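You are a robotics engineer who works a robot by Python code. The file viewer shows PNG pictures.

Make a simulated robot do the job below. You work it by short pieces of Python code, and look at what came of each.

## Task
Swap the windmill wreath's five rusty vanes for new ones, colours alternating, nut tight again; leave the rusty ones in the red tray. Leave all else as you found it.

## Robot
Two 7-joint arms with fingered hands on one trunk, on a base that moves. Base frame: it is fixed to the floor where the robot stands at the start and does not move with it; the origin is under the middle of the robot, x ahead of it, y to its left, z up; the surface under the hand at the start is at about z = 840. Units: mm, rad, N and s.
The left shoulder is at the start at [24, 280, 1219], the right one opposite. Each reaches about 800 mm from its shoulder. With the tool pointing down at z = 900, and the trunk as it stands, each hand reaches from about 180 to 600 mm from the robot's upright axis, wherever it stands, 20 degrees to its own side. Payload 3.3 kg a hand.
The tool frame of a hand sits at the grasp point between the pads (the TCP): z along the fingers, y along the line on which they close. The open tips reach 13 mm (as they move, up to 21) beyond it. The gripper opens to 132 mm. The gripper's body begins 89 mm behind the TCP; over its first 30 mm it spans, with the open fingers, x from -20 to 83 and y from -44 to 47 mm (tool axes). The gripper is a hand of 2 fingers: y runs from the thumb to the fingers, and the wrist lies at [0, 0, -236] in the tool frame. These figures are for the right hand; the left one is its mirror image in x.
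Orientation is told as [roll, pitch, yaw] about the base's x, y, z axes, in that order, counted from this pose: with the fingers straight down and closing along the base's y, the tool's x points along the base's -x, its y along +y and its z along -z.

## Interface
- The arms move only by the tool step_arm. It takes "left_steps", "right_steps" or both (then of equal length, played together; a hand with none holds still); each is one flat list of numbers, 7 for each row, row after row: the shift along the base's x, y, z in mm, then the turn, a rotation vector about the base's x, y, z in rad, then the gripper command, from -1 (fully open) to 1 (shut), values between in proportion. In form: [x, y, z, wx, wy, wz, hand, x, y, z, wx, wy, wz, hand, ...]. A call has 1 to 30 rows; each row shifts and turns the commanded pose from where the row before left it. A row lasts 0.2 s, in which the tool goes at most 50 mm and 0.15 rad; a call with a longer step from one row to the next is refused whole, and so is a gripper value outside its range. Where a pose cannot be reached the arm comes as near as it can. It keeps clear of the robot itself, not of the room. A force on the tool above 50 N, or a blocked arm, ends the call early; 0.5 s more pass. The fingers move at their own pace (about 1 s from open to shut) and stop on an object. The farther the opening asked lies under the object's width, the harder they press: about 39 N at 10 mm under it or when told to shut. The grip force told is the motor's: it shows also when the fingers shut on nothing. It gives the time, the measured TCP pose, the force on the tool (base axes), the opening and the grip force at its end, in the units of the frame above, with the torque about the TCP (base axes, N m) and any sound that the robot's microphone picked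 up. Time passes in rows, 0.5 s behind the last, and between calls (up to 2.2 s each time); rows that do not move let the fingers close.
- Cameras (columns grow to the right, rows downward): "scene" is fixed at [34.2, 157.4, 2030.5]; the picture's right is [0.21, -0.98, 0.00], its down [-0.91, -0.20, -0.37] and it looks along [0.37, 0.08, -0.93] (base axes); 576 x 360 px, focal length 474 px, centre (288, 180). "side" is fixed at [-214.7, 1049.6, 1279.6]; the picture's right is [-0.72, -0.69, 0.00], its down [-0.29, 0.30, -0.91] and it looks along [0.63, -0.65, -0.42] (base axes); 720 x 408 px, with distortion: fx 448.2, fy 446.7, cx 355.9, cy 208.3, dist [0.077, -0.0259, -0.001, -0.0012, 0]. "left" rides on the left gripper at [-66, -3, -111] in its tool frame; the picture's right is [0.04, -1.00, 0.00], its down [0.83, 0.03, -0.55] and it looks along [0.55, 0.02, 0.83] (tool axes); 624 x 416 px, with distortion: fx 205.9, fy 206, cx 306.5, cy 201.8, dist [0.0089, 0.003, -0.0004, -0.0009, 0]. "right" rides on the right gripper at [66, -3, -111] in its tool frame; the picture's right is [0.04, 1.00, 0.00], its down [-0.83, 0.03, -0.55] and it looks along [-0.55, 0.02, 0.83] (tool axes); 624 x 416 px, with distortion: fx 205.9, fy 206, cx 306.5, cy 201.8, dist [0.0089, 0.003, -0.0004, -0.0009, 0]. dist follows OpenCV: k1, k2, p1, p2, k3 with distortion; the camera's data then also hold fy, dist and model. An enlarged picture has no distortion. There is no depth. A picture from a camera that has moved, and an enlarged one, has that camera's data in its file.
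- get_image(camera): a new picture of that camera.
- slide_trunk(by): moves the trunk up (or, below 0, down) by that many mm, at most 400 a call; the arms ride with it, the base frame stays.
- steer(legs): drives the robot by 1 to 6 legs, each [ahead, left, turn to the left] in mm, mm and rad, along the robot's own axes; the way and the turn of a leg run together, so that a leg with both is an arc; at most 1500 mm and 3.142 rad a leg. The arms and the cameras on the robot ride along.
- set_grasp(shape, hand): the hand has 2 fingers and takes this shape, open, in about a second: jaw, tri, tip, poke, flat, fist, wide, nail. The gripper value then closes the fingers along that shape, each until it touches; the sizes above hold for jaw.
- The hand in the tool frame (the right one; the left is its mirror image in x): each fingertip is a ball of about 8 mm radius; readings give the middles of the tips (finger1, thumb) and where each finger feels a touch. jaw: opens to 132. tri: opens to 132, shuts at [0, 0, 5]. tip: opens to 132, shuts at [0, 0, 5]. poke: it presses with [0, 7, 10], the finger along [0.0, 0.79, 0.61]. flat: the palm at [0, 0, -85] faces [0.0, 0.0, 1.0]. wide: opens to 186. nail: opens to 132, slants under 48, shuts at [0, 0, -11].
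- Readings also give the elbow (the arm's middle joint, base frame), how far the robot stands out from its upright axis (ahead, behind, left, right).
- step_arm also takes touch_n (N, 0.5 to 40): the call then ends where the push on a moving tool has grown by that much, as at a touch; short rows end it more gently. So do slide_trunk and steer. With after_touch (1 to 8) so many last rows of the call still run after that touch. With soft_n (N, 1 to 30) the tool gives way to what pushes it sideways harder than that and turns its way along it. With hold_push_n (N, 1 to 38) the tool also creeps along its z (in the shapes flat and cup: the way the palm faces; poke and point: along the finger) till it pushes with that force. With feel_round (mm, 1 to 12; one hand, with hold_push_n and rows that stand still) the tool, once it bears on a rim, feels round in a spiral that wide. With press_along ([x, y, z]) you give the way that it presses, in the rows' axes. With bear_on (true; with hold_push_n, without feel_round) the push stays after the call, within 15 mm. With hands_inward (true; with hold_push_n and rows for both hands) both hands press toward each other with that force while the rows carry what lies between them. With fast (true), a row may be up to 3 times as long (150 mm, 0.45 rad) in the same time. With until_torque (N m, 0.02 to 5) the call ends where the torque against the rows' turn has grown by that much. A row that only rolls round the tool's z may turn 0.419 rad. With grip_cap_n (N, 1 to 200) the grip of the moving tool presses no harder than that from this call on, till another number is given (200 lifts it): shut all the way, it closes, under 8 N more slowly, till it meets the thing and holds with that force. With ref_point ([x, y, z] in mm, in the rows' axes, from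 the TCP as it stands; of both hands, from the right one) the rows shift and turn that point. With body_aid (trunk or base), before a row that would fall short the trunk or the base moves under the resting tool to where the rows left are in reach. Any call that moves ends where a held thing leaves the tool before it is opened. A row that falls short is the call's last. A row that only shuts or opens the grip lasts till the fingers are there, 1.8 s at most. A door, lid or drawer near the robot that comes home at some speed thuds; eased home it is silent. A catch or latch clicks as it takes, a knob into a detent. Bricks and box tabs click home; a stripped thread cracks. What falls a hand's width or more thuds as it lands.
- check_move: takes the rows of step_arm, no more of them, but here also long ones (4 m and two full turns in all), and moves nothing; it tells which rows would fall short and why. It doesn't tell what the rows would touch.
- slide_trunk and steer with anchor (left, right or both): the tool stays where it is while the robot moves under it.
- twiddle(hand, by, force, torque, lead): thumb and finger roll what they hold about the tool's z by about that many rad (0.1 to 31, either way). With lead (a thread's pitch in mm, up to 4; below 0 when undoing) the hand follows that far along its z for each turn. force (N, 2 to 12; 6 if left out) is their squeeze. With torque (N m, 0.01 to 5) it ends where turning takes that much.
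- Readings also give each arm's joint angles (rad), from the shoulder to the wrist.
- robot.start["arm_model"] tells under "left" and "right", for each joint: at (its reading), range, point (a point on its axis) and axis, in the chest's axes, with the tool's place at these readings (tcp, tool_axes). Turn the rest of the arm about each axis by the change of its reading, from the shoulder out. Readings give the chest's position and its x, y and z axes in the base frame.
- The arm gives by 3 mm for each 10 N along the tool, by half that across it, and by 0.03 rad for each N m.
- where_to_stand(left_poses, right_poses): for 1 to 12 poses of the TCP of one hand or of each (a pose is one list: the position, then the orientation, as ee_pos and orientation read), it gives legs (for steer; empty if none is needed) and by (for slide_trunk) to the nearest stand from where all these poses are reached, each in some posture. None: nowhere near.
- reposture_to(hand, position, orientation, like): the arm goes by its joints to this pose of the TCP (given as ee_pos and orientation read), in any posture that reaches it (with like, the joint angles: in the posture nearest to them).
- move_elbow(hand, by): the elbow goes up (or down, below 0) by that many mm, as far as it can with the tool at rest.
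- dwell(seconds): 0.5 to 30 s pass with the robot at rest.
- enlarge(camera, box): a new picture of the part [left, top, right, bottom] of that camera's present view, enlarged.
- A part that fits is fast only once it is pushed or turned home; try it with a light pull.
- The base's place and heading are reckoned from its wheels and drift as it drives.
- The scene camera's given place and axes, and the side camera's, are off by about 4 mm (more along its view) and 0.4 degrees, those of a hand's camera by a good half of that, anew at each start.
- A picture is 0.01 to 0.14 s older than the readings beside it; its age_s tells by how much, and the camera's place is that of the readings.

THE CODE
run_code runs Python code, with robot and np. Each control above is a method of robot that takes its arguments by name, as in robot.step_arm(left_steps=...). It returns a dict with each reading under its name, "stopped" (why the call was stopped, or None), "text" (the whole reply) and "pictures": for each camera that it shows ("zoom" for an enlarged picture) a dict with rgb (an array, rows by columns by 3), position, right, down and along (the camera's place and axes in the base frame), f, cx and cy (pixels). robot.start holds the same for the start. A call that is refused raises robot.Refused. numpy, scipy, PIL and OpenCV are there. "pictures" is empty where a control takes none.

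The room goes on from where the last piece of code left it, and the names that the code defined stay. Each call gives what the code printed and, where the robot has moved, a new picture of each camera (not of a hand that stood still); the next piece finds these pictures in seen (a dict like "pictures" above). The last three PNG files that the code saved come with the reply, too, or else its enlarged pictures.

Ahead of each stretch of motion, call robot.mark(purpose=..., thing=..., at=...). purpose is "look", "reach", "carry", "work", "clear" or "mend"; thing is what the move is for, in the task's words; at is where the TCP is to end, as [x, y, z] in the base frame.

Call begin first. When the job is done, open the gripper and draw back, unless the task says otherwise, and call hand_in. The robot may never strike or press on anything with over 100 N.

Request:
begin()

```text
The code runs in /workdir/runs/start0.
clock: 0.0
left_ee_pos: [358.9, 197.0, 1019.4]
left_orientation: [0.001, 0.002, 0.0]
left_wrist_force: [0.3, -0.4, 0.2]
left_torque: [-0.02, -0.03, -0.02]
left_width: 132.4
left_grip_force: 0.1
left_shape: jaw
left_fingertips: [[0.0, 73.8, 4.8], [0.6, -75.1, 4.6]]
left_joint angles: [2.04, 0.464, -1.74, 1.937, -1.461, 0.384, -1.681]
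left_elbow: [271.2, 387.6, 1333.3]
right_ee_pos: [384.9, -137.4, 1071.1]
right_orientation: [-0.002, 0.002, 0.001]
right_wrist_force: [-1.7, -0.2, -1.2]
right_torque: [-0.02, 0.02, 0.01]
right_width: 131.7
right_grip_force: 0.0
right_shape: jaw
right_fingertips: [[0.2, 73.8, 5.1], [0.1, -73.8, 4.1]]
right_joint angles: [2.241, 0.208, -1.895, 1.651, -1.346, 0.614, 1.408]
right_elbow: [261.3, -311.9, 1387.3]
trunk travel left (down, up): [-500.0, 261.0]
robot x, y, heading: [-1.6, 1.0, 0.001]
stands out: [450.0, 280.0, 446.0, 375.0]
chest position: [9.5, 1.1, 1218.6]
chest axes: [[0.9997, 0.0, -0.0236], [0.0, 1.0, -0.0004], [0.0236, 0.0004, 0.9997]]
at 0 s; pictures: scene, right, left, side
```

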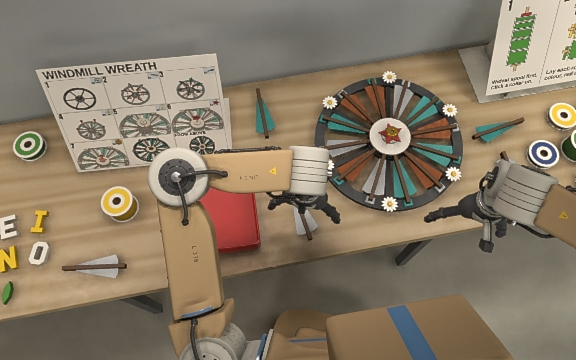

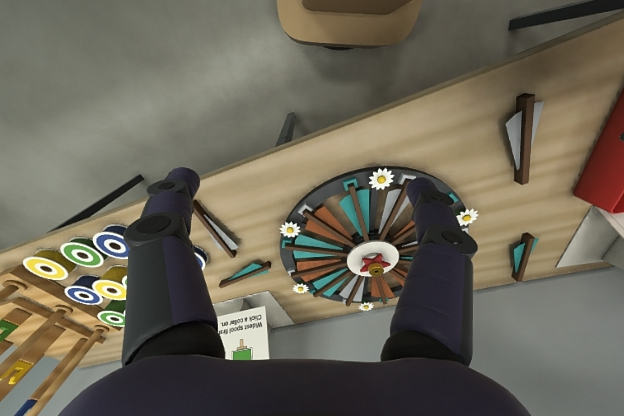

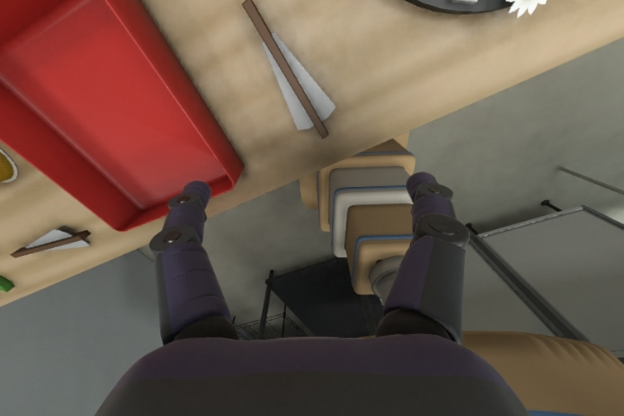

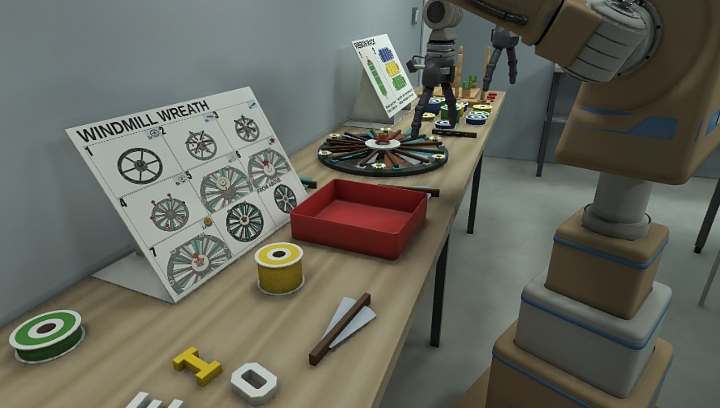

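```python
from PIL import Image
import numpy as np, json
def save(p,name):
    Image.fromarray(np.asarray(p['rgb']).astype('uint8')).save(name)
def zoom(cam,box,name):
    r=robot.enlarge(camera=cam,box=box)
    p=r['pictures']['zoom']; save(p,name); return p
z1=zoom('scene',[305,62,475,222],'a.png')
z2=zoom('scene',[30,48,235,180],'b.png')
z3=zoom('side',[60,80,320,310],'c.png')
print({k:v for k,v in z1.items() if k!='rgb'}, z1['rgb'].shape)
print(robot.start.keys())
print(robot.start['arm_model'])
```

```text
{'position': array([  34.2,  157.4, 2030.5]), 'right': array([ 0.2128, -0.9771,  0.    ]), 'down': array([-0.9059, -0.1973, -0.3747]), 'along': array([ 0.3661,  0.0797, -0.9271]), 'f': 1065.4, 'cx': 58.5, 'cy': 265.5, 'age_s': 0.13} (360, 576, 3)
dict_keys(['stopped', 'text', 'clock', 'left_ee_pos', 'left_orientation', 'left_wrist_force', 'left_torque', 'left_width', 'left_grip_force', 'left_shape', 'left_fingertips', 'left_joint angles', 'left_elbow', 'right_ee_pos', 'right_orientation', 'right_wrist_force', 'right_torque', 'right_width', 'right_grip_force', 'right_shape', 'right_fingertips', 'right_joint angles', 'right_elbow', 'trunk travel left (down, up)', 'robot x, y, heading', 'stands out', 'chest position', 'chest axes', 'pictures', 'arm_model'])
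{'left': {'at': [2.04046, 0.46478, -1.74009, 1.93801, -1.46067, 0.3845, -1.68093], 'range': [[-1.15192, 2.96706], [-0.40143, 2.56563], [-2.56563, 2.56563], [0.03491, 2.51327], [-1.46608, 1.46608], [-2.00713, 2.00713], [-3.00197, 3.00197]], 'point': [[15.2, 213.7, 1.0], [15.2, 279.7, 1.0], [84.7, 318.9, 36.6], [260.2, 385.3, 121.2], [316.3, 193.4, 113.0], [344.4, 196.4, 48.1], [345.8, 196.4, -6.9]], 'axis': [[0.0, -1.0, -0.0004], [-0.4561, -0.0004, 0.8899], [-0.7955, -0.4481, -0.4079], [0.3823, 0.151, -0.9116], [-0.9113, -0.1018, -0.3991], [-0.1101, 0.9939, -0.0022], [-0.0261, -0.0007, 0.9997]], 'slides': [False, False, False, False, False, False, False], 'tcp': [350.5, 196.6, -188.2], 'tool_axes': [[-0.9997, -0.0003, -0.0261], [-0.0003, 1.0, 0.0007], [0.0261, 0.0007, -0.9997]]}, 'right': {'at': [2.2403, 0.20804, -1.89455, 1.65091, -1.34652, 0.61505, 1.40848], 'range': [[-1.15192, 2.96706], [-0.40143, 2.56563], [-2.56563, 2.56563], [0.03491, 2.51327], [-1.46608, 1.46608], [-2.00713, 2.00713], [-3.00197, 3.00197]], 'point': [[15.2, -214.7, 0.8], [15.2, -280.7, 0.8], [82.0, -298.8, 54.1], [247.9, -314.7, 174.9], [327.5, -132.0, 157.2], [369.3, -138.7, 100.5], [370.8, -138.7, 45.5]], 'axis': [[0.0, -1.0, -0.0004], [0.6237, 0.0003, -0.7816], [0.7648, -0.2068, 0.6102], [-0.5399, 0.311, 0.7821], [0.7905, -0.1318, 0.5981], [0.1618, 0.9868, 0.0037], [0.0263, -0.0005, -0.9997]], 'slides': [False, False, False, False, False, False, False], 'tcp': [375.5, -138.8, -135.7], 'tool_axes': [[-0.9997, 0.0002, -0.0263], [0.0002, 1.0, -0.0005], [0.0263, -0.0005, -0.9997]]}}
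at 0 s; pictures: a.png, b.png, c.png
```

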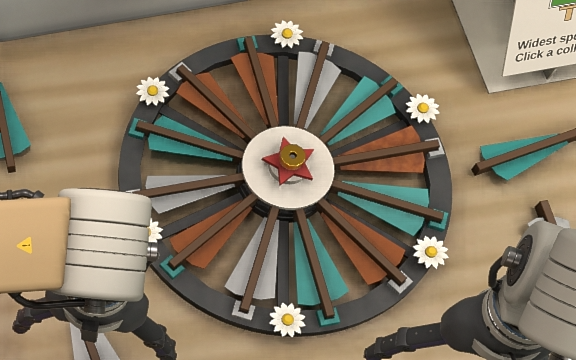

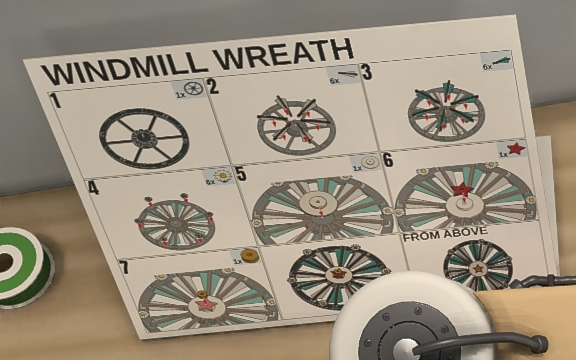

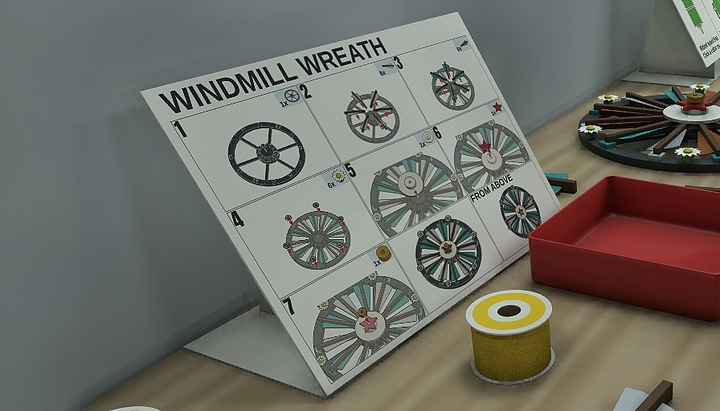

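```python
z=zoom('scene',[45,72,145,135],'a.png')
z=zoom('scene',[120,65,225,130],'b.png')
z=zoom('scene',[65,115,165,175],'c.png')
```

```text
at 0 s; pictures: a.png, b.png, c.png
```

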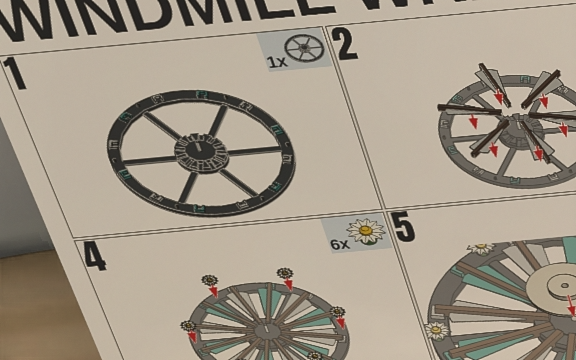

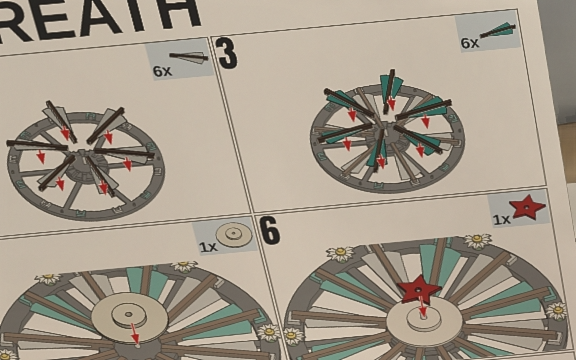

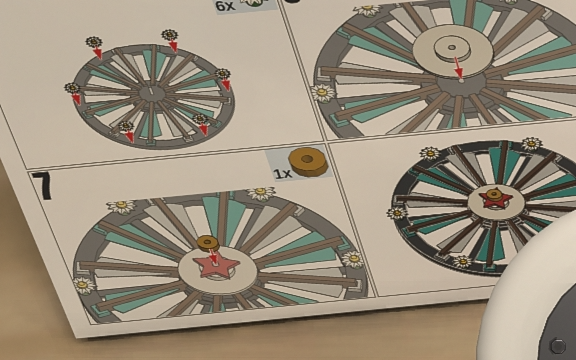

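```python
z=zoom('scene',[360,108,420,158],'a.png')
z=zoom('side',[345,120,425,165],'b.png')
z=zoom('right',[325,225,425,290],'c.png')
```

```text
at 0 s; pictures: a.png, b.png, c.png
```

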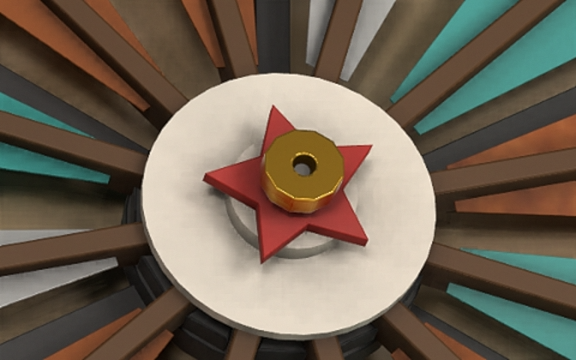

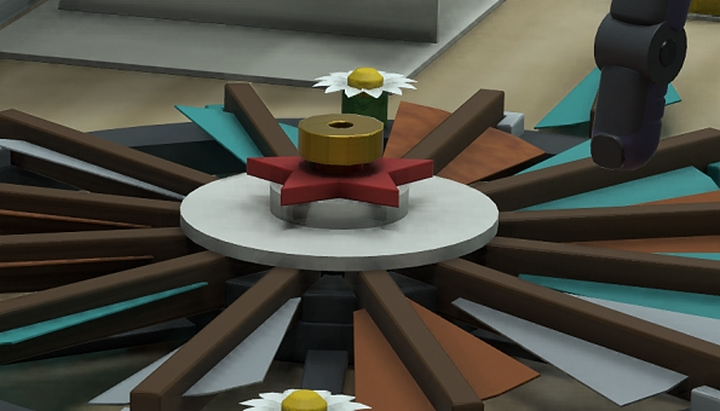

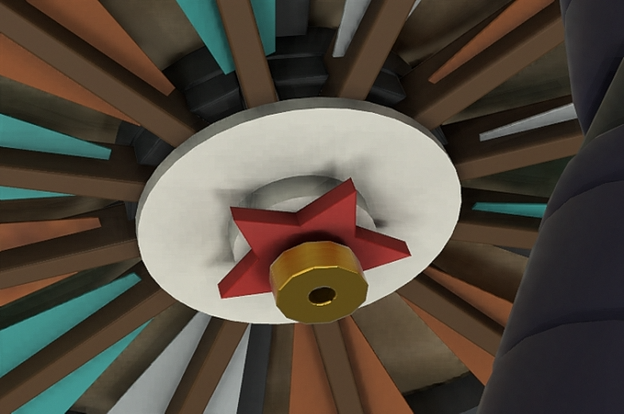

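```python
import cv2
S0=robot.start['pictures']
for k,p in S0.items(): print(k,{a:b for a,b in p.items() if a!='rgb'})
def ray(p,u,v):
    if 'dist' in p and p.get('dist') is not None:
        K=np.array([[p['f'],0,p['cx']],[0,p.get('fy',p['f']),p['cy']],[0,0,1.]])
        x,y=cv2.undistortPoints(np.array([[[u,v]]],float),K,np.array(p['dist'],float))[0,0]
    else:
        x=(u-p['cx'])/p['f']; y=(v-p['cy'])/p.get('fy',p['f'])
    d=np.array(p['along'])+x*np.array(p['right'])+y*np.array(p['down'])
    return np.array(p['position'],float), d/np.linalg.norm(d)
def onz(p,u,v,z):
    o,d=ray(p,u,v); return o+d*(z-o[2])/d[2]
def proj(p,X):
    X=np.atleast_2d(np.array(X,float))-np.array(p['position'])
    c=np.stack([X@np.array(p['right']),X@np.array(p['down']),X@np.array(p['along'])],1)
    if 'dist' in p and p.get('dist') is not None:
        K=np.array([[p['f'],0,p['cx']],[0,p.get('fy',p['f']),p['cy']],[0,0,1.]])
        return cv2.projectPoints(c,np.zeros(3),np.zeros(3),K,np.array(p['dist'],float))[0][:,0]
    return np.stack([p['cx']+p['f']*c[:,0]/c[:,2],p['cy']+p.get('fy',p['f'])*c[:,1]/c[:,2]],1)
def tri(obs):
    A=np.zeros((3,3));b=np.zeros(3);R=[]
    for p,u,v in obs:
        o,d=ray(p,u,v);M=np.eye(3)-np.outer(d,d);A+=M;b+=M@o;R.append((o,M))
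    X=np.linalg.solve(A,b)
    return X,[round(float(np.linalg.norm(M@(X-o))),1) for o,M in R]
np.set_printoptions(precision=2,suppress=True)
zl=zoom('left',[210,0,390,145],'a.png')
zr=zoom('right',[470,80,570,195],'b.png')
zs=zoom('side',[290,280,400,375],'c.png')
```

```text
scene {'position': array([  34.2,  157.4, 2030.5]), 'right': array([ 0.2128, -0.9771,  0.    ]), 'down': array([-0.9059, -0.1973, -0.3747]), 'along': array([ 0.3661,  0.0797, -0.9271]), 'f': 473.5, 'cx': 288.0, 'cy': 180.0, 'age_s': 0.13}
right {'position': array([ 318.8, -141.7, 1182.6]), 'right': array([-4.120e-02,  9.992e-01, -7.000e-04]), 'down': array([0.8336, 0.0348, 0.5512]), 'along': array([ 0.5508,  0.0221, -0.8344]), 'f': 205.9, 'cx': 306.5, 'cy': 201.8, 'fy': 206.0, 'dist': array([ 0.0089,  0.003 , -0.0004, -0.0009,  0.    ]), 'model': 'radial', 'age_s': 0.118}
left {'position': array([ 426.1,  194.2, 1129.5]), 'right': array([-0.0404, -0.9992, -0.0012]), 'down': array([-0.8321,  0.0329,  0.5538]), 'along': array([-0.5532,  0.0233, -0.8327]), 'f': 205.9, 'cx': 306.5, 'cy': 201.8, 'fy': 206.0, 'dist': array([ 0.0089,  0.003 , -0.0004, -0.0009,  0.    ]), 'model': 'radial', 'age_s': 0.11}
side {'position': array([-214.7, 1049.6, 1279.6]), 'right': array([-0.7195, -0.6945,  0.    ]), 'down': array([-0.2916,  0.3021, -0.9076]), 'along': array([ 0.6303, -0.653 , -0.4198]), 'f': 448.2, 'cx': 355.9, 'cy': 208.3, 'fy': 446.7, 'dist': array([ 0.077 , -0.0259, -0.001 , -0.0012,  0.    ]), 'model': 'radial', 'age_s': 0.132}
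at 0 s; pictures: a.png, b.png, c.png
```

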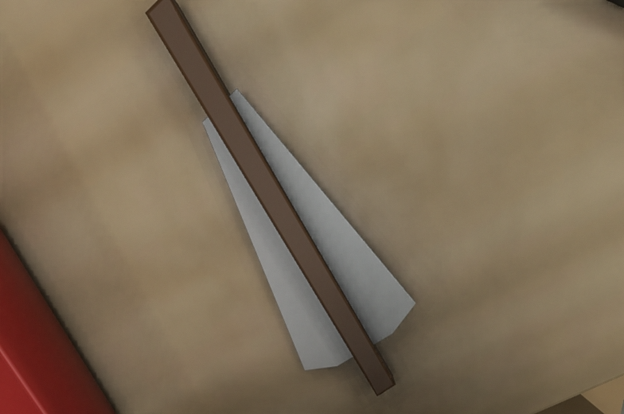

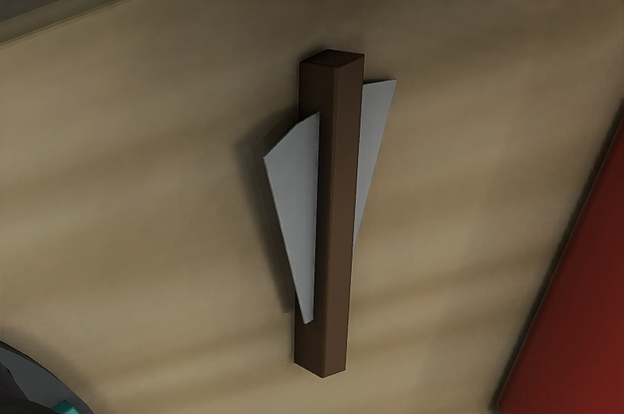

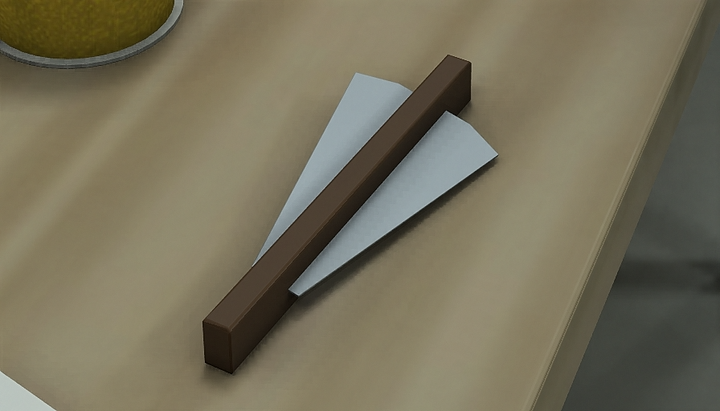

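```python
print(tri([(zl,378,394),(zr,364,55)]))
print(tri([(zl,394,385),(zr,335,68)]))
print(tri([(zl,146,11),(zr,346,369)]))
print('blade', tri([(zl,415,303),(zr,263,157)]), tri([(zl,305,369),(zr,397,80)]), tri([(zl,237,90),(zr,305,323)]))
for z in (838,840,842):
    print(z, onz(zr,299,62,z), onz(zr,294,364,z))
zsc=zoom('scene',[280,195,330,245],'a.png')
zw=zoom('right',[270,155,490,320],'b.png')
zw2=zoom('side',[310,115,460,185],'c.png')
```

```text
(array([343.2 , 176.55, 857.14]), [1.3, 1.3])
(array([347.52, 169.08, 856.58]), [0.6, 0.6])
(array([475.61, 253.92, 859.76]), [0.0, 0.0])
blade (array([381.46, 160.73, 855.88]), [0.3, 0.3]) (array([352.37, 209.7 , 843.38]), [1.1, 1.1]) (array([455.05, 226.94, 853.09]), [0.4, 0.4])
838 [347.02 170.86 838.  ] [484.49 251.87 838.  ]
840 [346.86 169.05 840.  ] [483.53 249.58 840.  ]
842 [346.7  167.23 842.  ] [482.57 247.3  842.  ]
at 0 s; pictures: a.png, b.png, c.png
```

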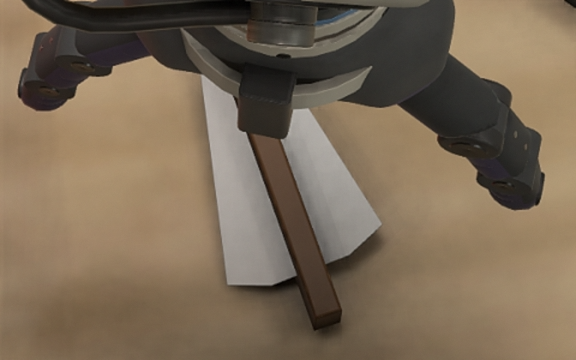

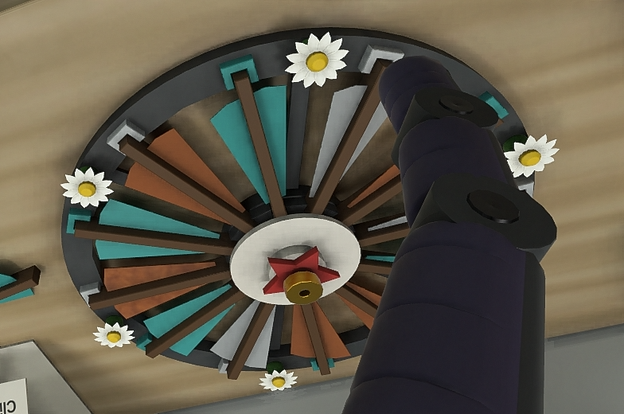

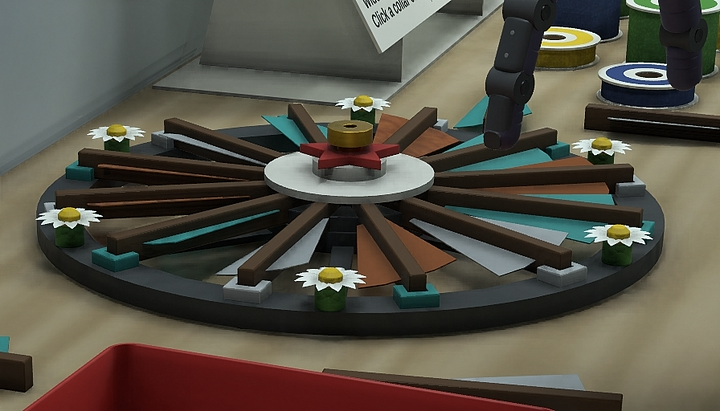

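```python
SZ={'scene':(576,360),'side':(720,408),'left':(624,416),'right':(624,416)}
def tiles(cam,box,zoomf=6):
    W,H=SZ[cam]; w=W/zoomf; h=H/zoomf
    out=[]
    nx=int(np.ceil((box[2]-box[0])/(w*0.92))); ny=int(np.ceil((box[3]-box[1])/(h*0.92)))
    for j in range(max(ny,1)):
        for i in range(max(nx,1)):
            l=min(box[0]+i*w*0.92,W-w); t=min(box[1]+j*h*0.92,H-h)
            out.append(robot.enlarge(camera=cam,box=[int(l),int(t),int(l+w),int(t+h)])['pictures']['zoom'])
    return out
def ortho(ps,cx,cy,z,half=(200,200),s=2.5,grid=None,name=None):
    # top view: up=+x, left=+y
    if isinstance(ps,dict): ps=[ps]
    W=int(2*half[1]*s);H=int(2*half[0]*s)
    uu,vv=np.meshgrid(np.arange(W),np.arange(H))
    X=np.stack([cx+half[0]-vv/s,cy+half[1]-uu/s,np.full(uu.shape,float(z))],-1).reshape(-1,3)
    img=np.zeros((H,W,3),np.uint8)
    for p in ps:
        Y=X-np.array(p['position']); zc=Y@np.array(p['along'])
        x=Y@np.array(p['right'])/zc; y=Y@np.array(p['down'])/zc
        if p.get('dist') is not None:
            k1,k2,p1,p2,k3=p['dist']; r2=x*x+y*y; f=1+k1*r2+k2*r2**2+k3*r2**3
            x,y=x*f+2*p1*x*y+p2*(r2+2*x*x), y*f+p1*(r2+2*y*y)+2*p2*x*y
        u=(p['cx']+p['f']*x-0.0).reshape(H,W).astype('float32'); v=(p['cy']+p.get('fy',p['f'])*y).reshape(H,W).astype('float32')
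        rgb=np.asarray(p['rgb']).astype('uint8'); h,w=rgb.shape[:2]
        m=(u>=0)&(u<=w-1)&(v>=0)&(v<=h-1)&(zc.reshape(H,W)>0)
        r=cv2.remap(rgb,u,v,cv2.INTER_CUBIC,borderMode=cv2.BORDER_REPLICATE); img[m]=r[m]
    if grid:
        for gx in np.arange(np.ceil((cx-half[0])/grid)*grid,cx+half[0],grid):
            v=int(round((cx+half[0]-gx)*s)); cv2.line(img,(0,v),(12,v),(255,255,0),1); cv2.putText(img,str(int(gx)),(14,v+4),0,0.4,(255,255,0),1)
            for gy in np.arange(np.ceil((cy-half[1])/grid)*grid,cy+half[1],grid):
                u=int(round((cy+half[1]-gy)*s)); cv2.drawMarker(img,(u,v),(0,255,255),cv2.MARKER_CROSS,6,1)
        for gy in np.arange(np.ceil((cy-half[1])/grid)*grid,cy+half[1],grid):
            u=int(round((cy+half[1]-gy)*s)); cv2.line(img,(u,0),(u,12),(255,255,0),1); cv2.putText(img,str(int(gy)),(u-12,24),0,0.4,(255,255,0),1)
    if name: Image.fromarray(img).save(name)
    return img
T_sc=tiles('scene',[0,40,576,310],4)
img=ortho(T_sc,520,200,857,half=(400,750),s=1.1,grid=100,name='a.png')
T_w=tiles('scene',[305,62,475,222],6)
img=ortho(T_w,590,0,870,half=(220,220),s=2.4,grid=50,name='b.png')
```

```text
at 0 s; pictures: a.png, b.png
```

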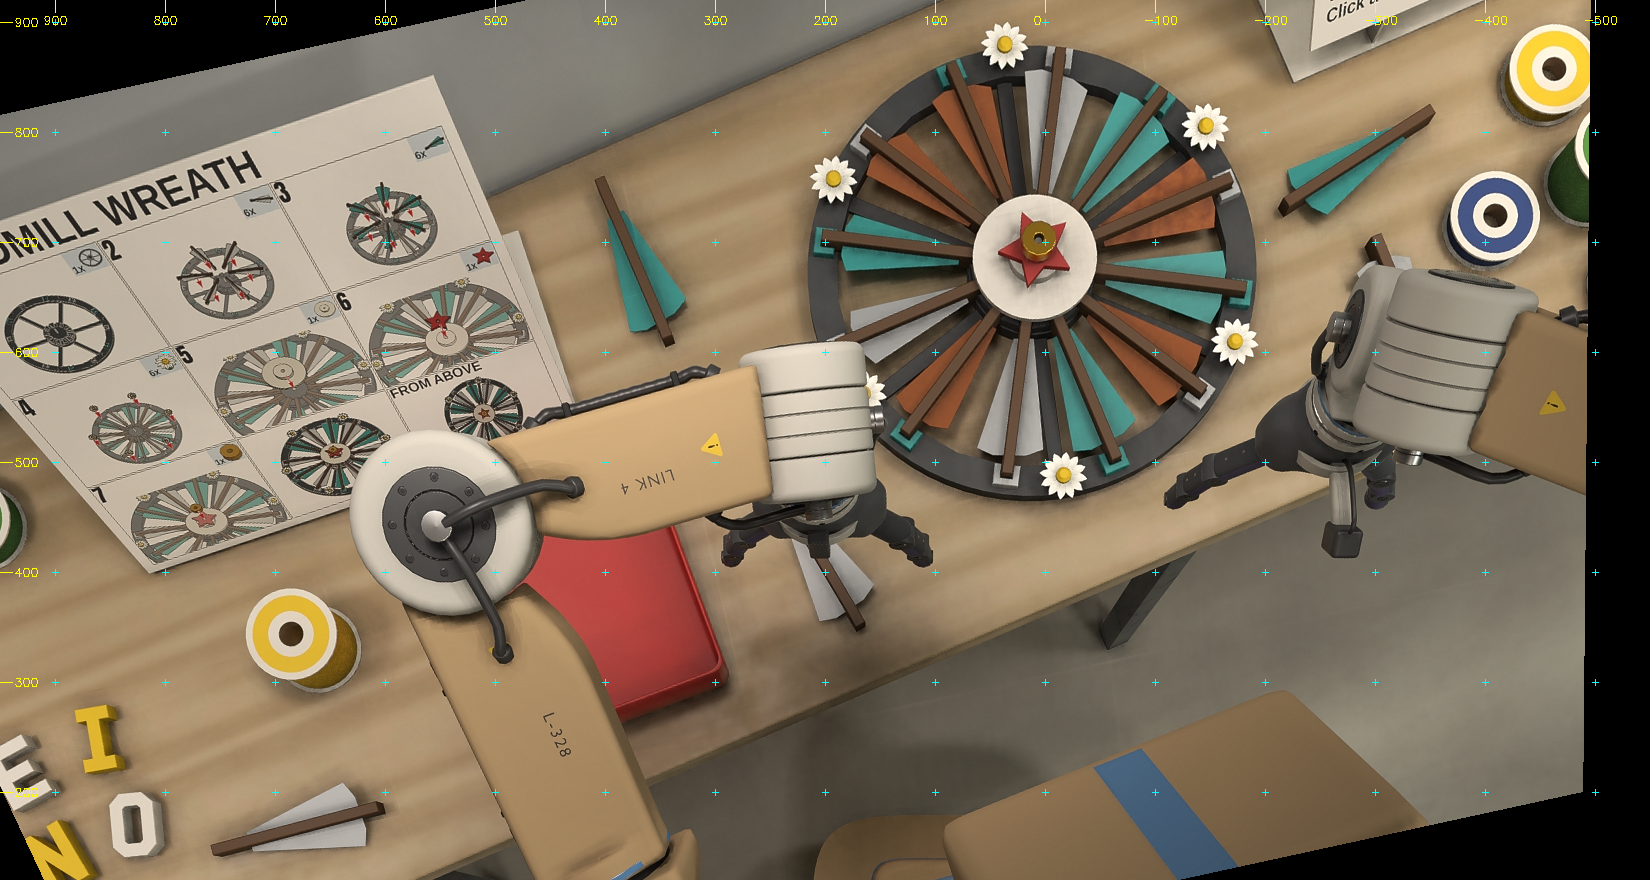

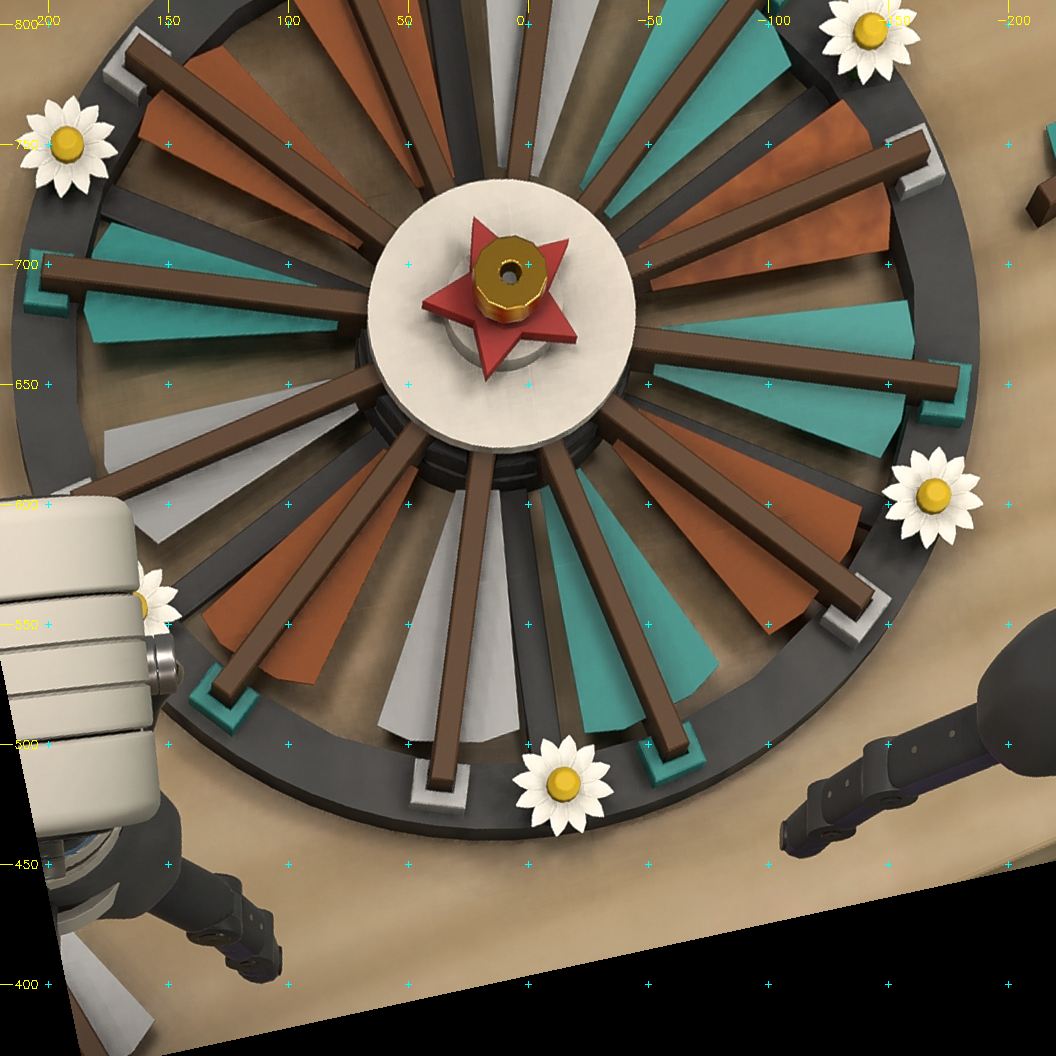

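```python
h1=zoom('scene',[360,108,420,158],'a.png')
h2=zoom('side',[345,120,425,165],'b.png')
h3=zoom('right',[325,225,425,290],'c.png')
print('nut hole',tri([(h1,303,164),(h2,341,124),(h3,322,295)]))
print('nut hole',tri([(h1,303,164),(h2,341,124)]), tri([(h2,341,124),(h3,322,295)]),tri([(h1,303,164),(h3,322,295)]))
```

```text
nut hole (array([670.12,  14.78, 907.8 ]), [4.8, 1.9, 3.8])
nut hole (array([673.78,  11.31, 906.29]), [2.3, 2.3]) (array([666.28,  16.79, 907.76]), [0.1, 0.1]) (array([671.66,  15.4 , 907.35]), [4.2, 4.2])
at 0 s; pictures: a.png, b.png, c.png
```

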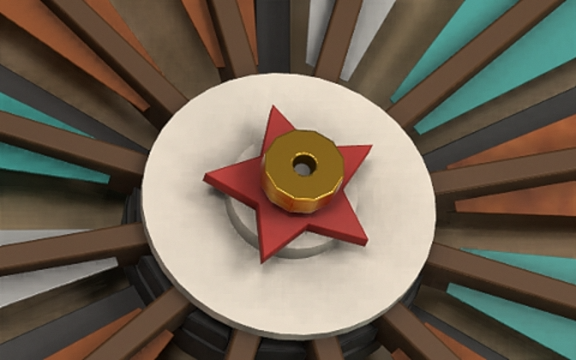

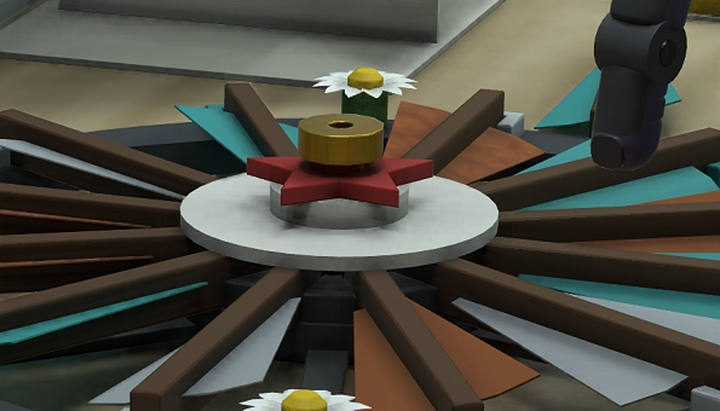

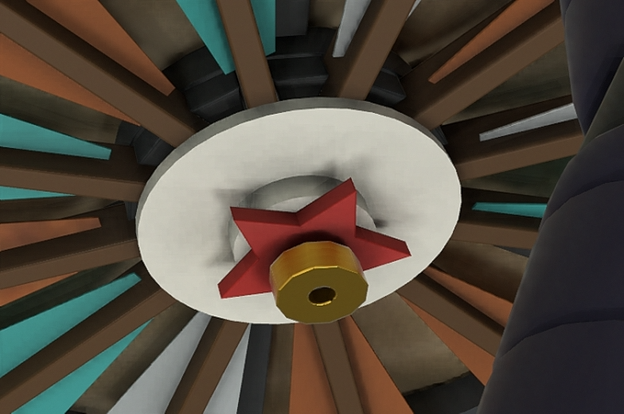

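```python
def w2s(**k):
    try:
        r=robot.where_to_stand(**k); print(r['text'][:400].replace('\n',' | '))
    except Exception as e: print('ERR',e)
w2s(right_poses=[[670,14,905,0,0,0]])
w2s(left_poses=[[670,14,905,0,0,0]])
w2s(left_poses=[[670,14,905,0,0,0]],right_poses=[[670,14,905,0,0,0]])
w2s(left_poses=[[740,398,855,0,0,0.38]])
w2s(left_poses=[[731,40,865,0,0,0.38],[400,420,900,0,0,0]])
w2s(right_poses=[[803,-328,855,0,0,-1.0],[731,40,865,0,0,0.38]])
p=zoom('side',[420,0,720,408],'a.png')
p=zoom('right',[200,0,624,200],'b.png')
p=zoom('left',[150,100,520,380],'c.png')
```

```text
legs: [[150.0, 150.0, 0.0], [0.0, 0.0, 0.262]] | by: 0.0
legs: [[225.0, -150.0, 0.0]] | by: 0.0
legs: None | by: None
legs: [[225.0, 0.0, 0.0], [0.0, 0.0, -0.262]] | by: -100.0
legs: [[225.0, -75.0, 0.0], [0.0, 0.0, -0.262]] | by: 0.0
legs: [[225.0, 0.0, 0.0], [0.0, 0.0, 0.524]] | by: -100.0
at 0 s; pictures: scene, side, a.png, b.png, c.png
```

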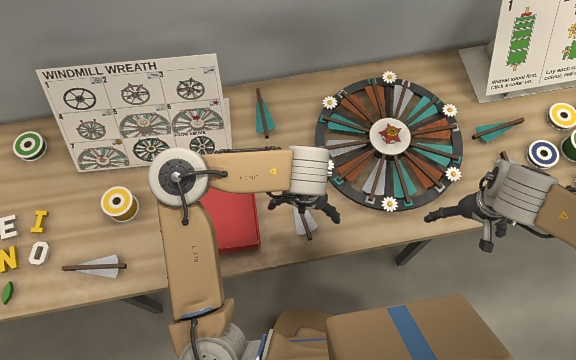

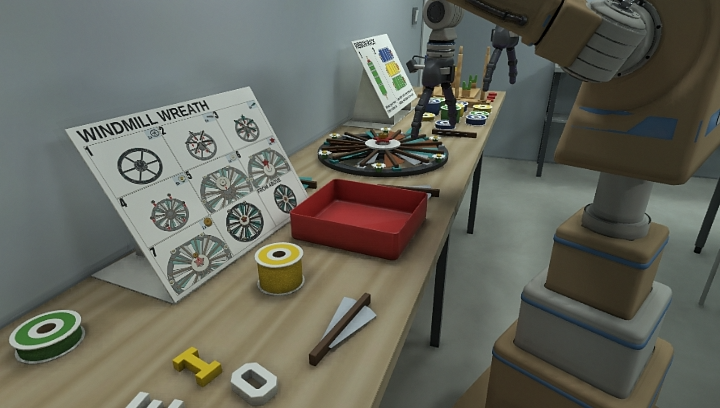

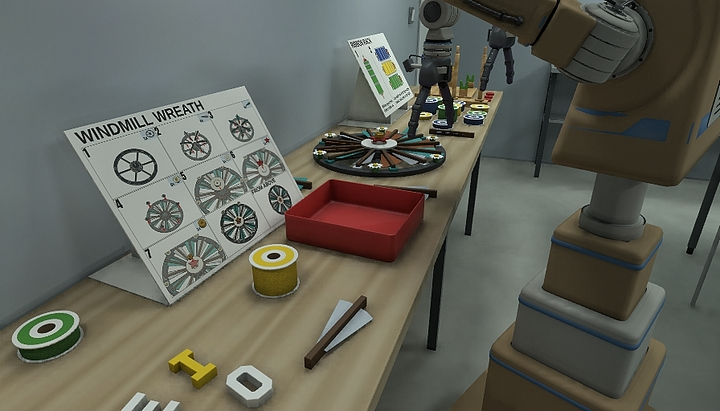

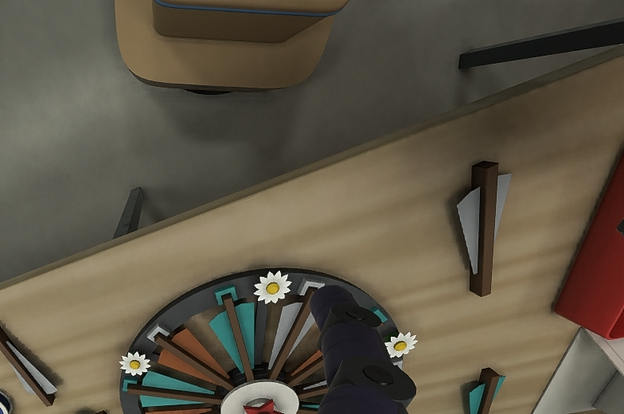

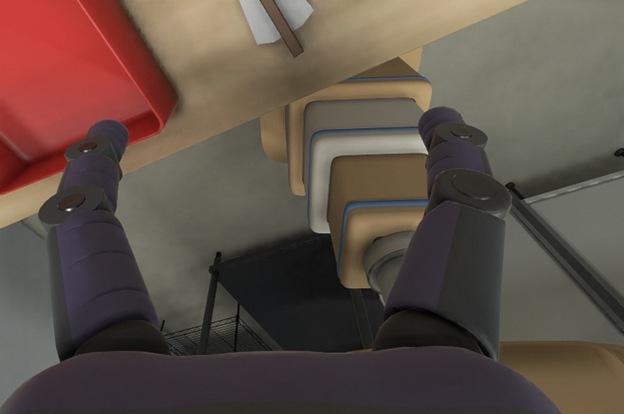

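```python
pb=robot.enlarge(camera='right',box=[200,0,624,200])['pictures']['zoom']
print('legs',onz(pb,460,62,0),onz(pb,137,190,0))
for z in (150,200,250,300): print('base front',z,onz(pb,130,75,z),onz(pb,310,80,z),onz(pb,210,92,z))
print('table edge',onz(pb,0,290,840),onz(pb,620,55,840))
print('side legs',onz(S0['side'],435,346,0),onz(S0['side'],470,233,0))
from scipy.spatial.transform import Rotation as Rot
AM=robot.start['arm_model']
R0=np.diag([-1.,1,-1])
def rpy2R(o): return Rot.from_euler('xyz',o).as_matrix()@R0
def R2rpy(R): return Rot.from_matrix(R@R0.T).as_euler('xyz')
def fk(hand,q,all=False):
    m=AM[hand]; R=np.eye(3); t=np.zeros(3); pts=[]; ax=[]
    for i in range(7):
        a=np.array(m['axis'][i]); a=a/np.linalg.norm(a); p=np.array(m['point'][i])
        pts.append(R@p+t); ax.append(R@a)
        Ri=Rot.from_rotvec(a*(q[i]-m['at'][i])).as_matrix()
        t=t+R@(p-Ri@p); R=R@Ri
    P=R@np.array(m['tcp'])+t; Rt=R@np.array(m['tool_axes']).T
    return (P,Rt,np.array(pts),np.array(ax)) if all else (P,Rt)
for h in ('left','right'):
    P,Rt,pts,ax=fk(h,AM[h]['at'],True); print(h,P,pts)
    P,Rt,pts,ax=fk(h,np.zeros(7),True); print(h,'zero',P,Rt,pts,ax)
f1=zoom('scene',[415,190,485,235],'a.png')
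f2=zoom('side',[395,60,475,145],'b.png')
f3=zoom('side',[475,15,535,100],'c.png')
```

```text
legs [148.27 733.89   0.  ] [ 540.09 -214.89    0.  ]
base front 150 [ 231.01 -224.11  150.  ] [221.87 249.38 150.  ] [258.02 -10.38 150.  ]
base front 200 [ 235.26 -220.12  200.  ] [226.57 230.44 200.  ] [260.97 -16.74 200.  ]
base front 250 [ 239.51 -216.13  250.  ] [231.26 211.51 250.  ] [263.91 -23.1  250.  ]
base front 300 [ 243.77 -212.13  300.  ] [235.95 192.57 300.  ] [266.85 -29.46 300.  ]
table edge [ 506.13 -332.63  840.  ] [259.4  244.13 840.  ]
side legs [ 546.79 -202.18    0.  ] [  961.31 -1163.12     0.  ]
left [ 350.5  196.6 -188.2] [[ 15.2 213.7   1. ]
 [ 15.2 279.7   1. ]
 [ 84.7 318.9  36.6]
 [260.2 385.3 121.2]
 [316.3 193.4 113. ]
 [344.4 196.4  48.1]
 [345.8 196.4  -6.9]]
left zero [  18.44  280.18 -795.46] [[ 0.  1.  0.]
 [ 1. -0.  0.]
 [ 0.  0. -1.]] [[  15.2   213.7     1.  ]
 [  15.18  279.7     1.04]
 [  15.49  279.79  -86.34]
 [  44.62  279.87 -290.09]
 [  17.1   280.   -488.29]
 [  17.37  280.01 -559.08]
 [  17.64  280.06 -614.1 ]] [[ 0. -1. -0.]
 [ 1. -0.  0.]
 [-0. -0.  1.]
 [-0. -1. -0.]
 [ 1. -0.  0.]
 [-0. -1. -0.]
 [-0. -0.  1.]]
right [ 375.5 -138.8 -135.7] [[  15.2 -214.7    0.8]
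 [  15.2 -280.7    0.8]
 [  82.  -298.8   54.1]
 [ 247.9 -314.7  174.9]
 [ 327.5 -132.   157.2]
 [ 369.3 -138.7  100.5]
 [ 370.8 -138.7   45.5]]
right zero [  18.46 -280.33 -795.58] [[-0.  1.  0.]
 [ 1.  0.  0.]
 [ 0.  0. -1.]] [[  15.2  -214.7     0.8 ]
 [  15.22 -280.7     0.76]
 [  15.57 -280.7   -86.6 ]
 [  44.71 -280.58 -290.36]
 [  17.26 -280.51 -488.54]
 [  17.54 -280.42 -559.3 ]
 [  17.72 -280.44 -614.32]] [[ 0. -1. -0.]
 [-1. -0. -0.]
 [ 0.  0. -1.]
 [ 0. -1. -0.]
 [-1. -0. -0.]
 [ 0. -1. -0.]
 [ 0.  0. -1.]]
at 0 s; pictures: a.png, b.png, c.png
```

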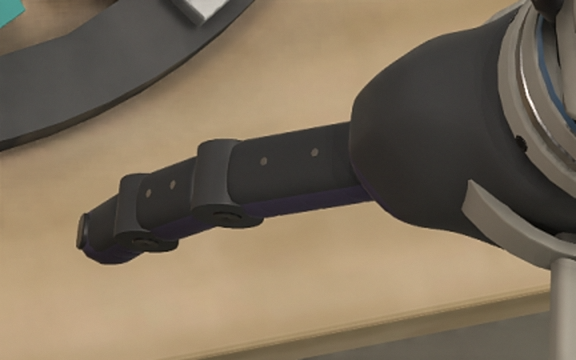

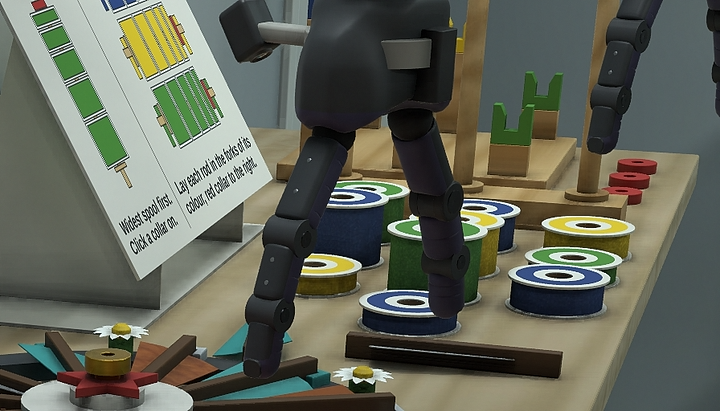

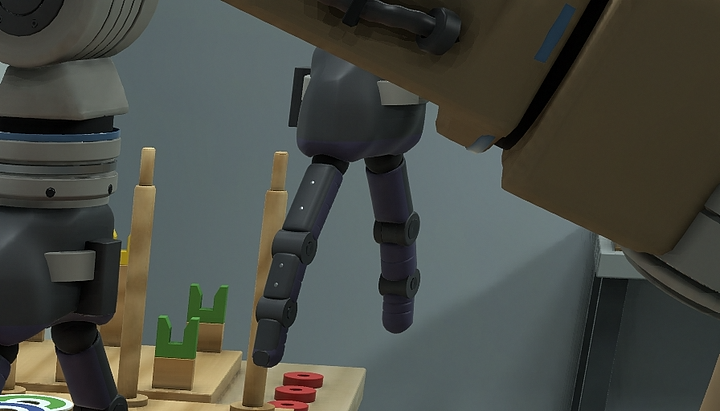

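```python
sd=S0['side']
im=np.asarray(sd['rgb']).astype('uint8').copy()
im=cv2.resize(im,None,fx=2.5,fy=2.5,interpolation=cv2.INTER_CUBIC)
def box(im,p,x0,x1,y0,y1,z,col,s=2.5):
    c=proj(p,[[x0,y0,z],[x1,y0,z],[x1,y1,z],[x0,y1,z]])*s
    cv2.polylines(im,[c.astype(np.int32)],True,col,1)
for z in range(500,1300,100):
    u=proj(sd,[[0,0,z]])[0]*2.5; cv2.drawMarker(im,tuple(int(a) for a in u),(255,0,0),cv2.MARKER_CROSS,12,2); cv2.putText(im,str(z),(int(u[0])+8,int(u[1])),0,0.6,(255,255,0),1)
box(im,sd,-100,100,-100,100,840,(0,255,0))
box(im,sd,-130,130,-130,130,700,(0,255,255))
box(im,sd,-110,130,-150,150,990,(255,0,255))
Image.fromarray(im[:,900:]).save('a.png')
lf=S0['left']; im=cv2.resize(np.asarray(lf['rgb']).astype('uint8').copy(),None,fx=2.5,fy=2.5,interpolation=cv2.INTER_CUBIC)
box(im,lf,-100,100,-100,100,840,(0,255,0))
box(im,lf,-130,130,-130,130,700,(0,255,255))
box(im,lf,-110,130,-150,150,990,(255,0,255))
Image.fromarray(im).save('b.png')
```

```text
at 0 s; pictures: a.png, b.png
```

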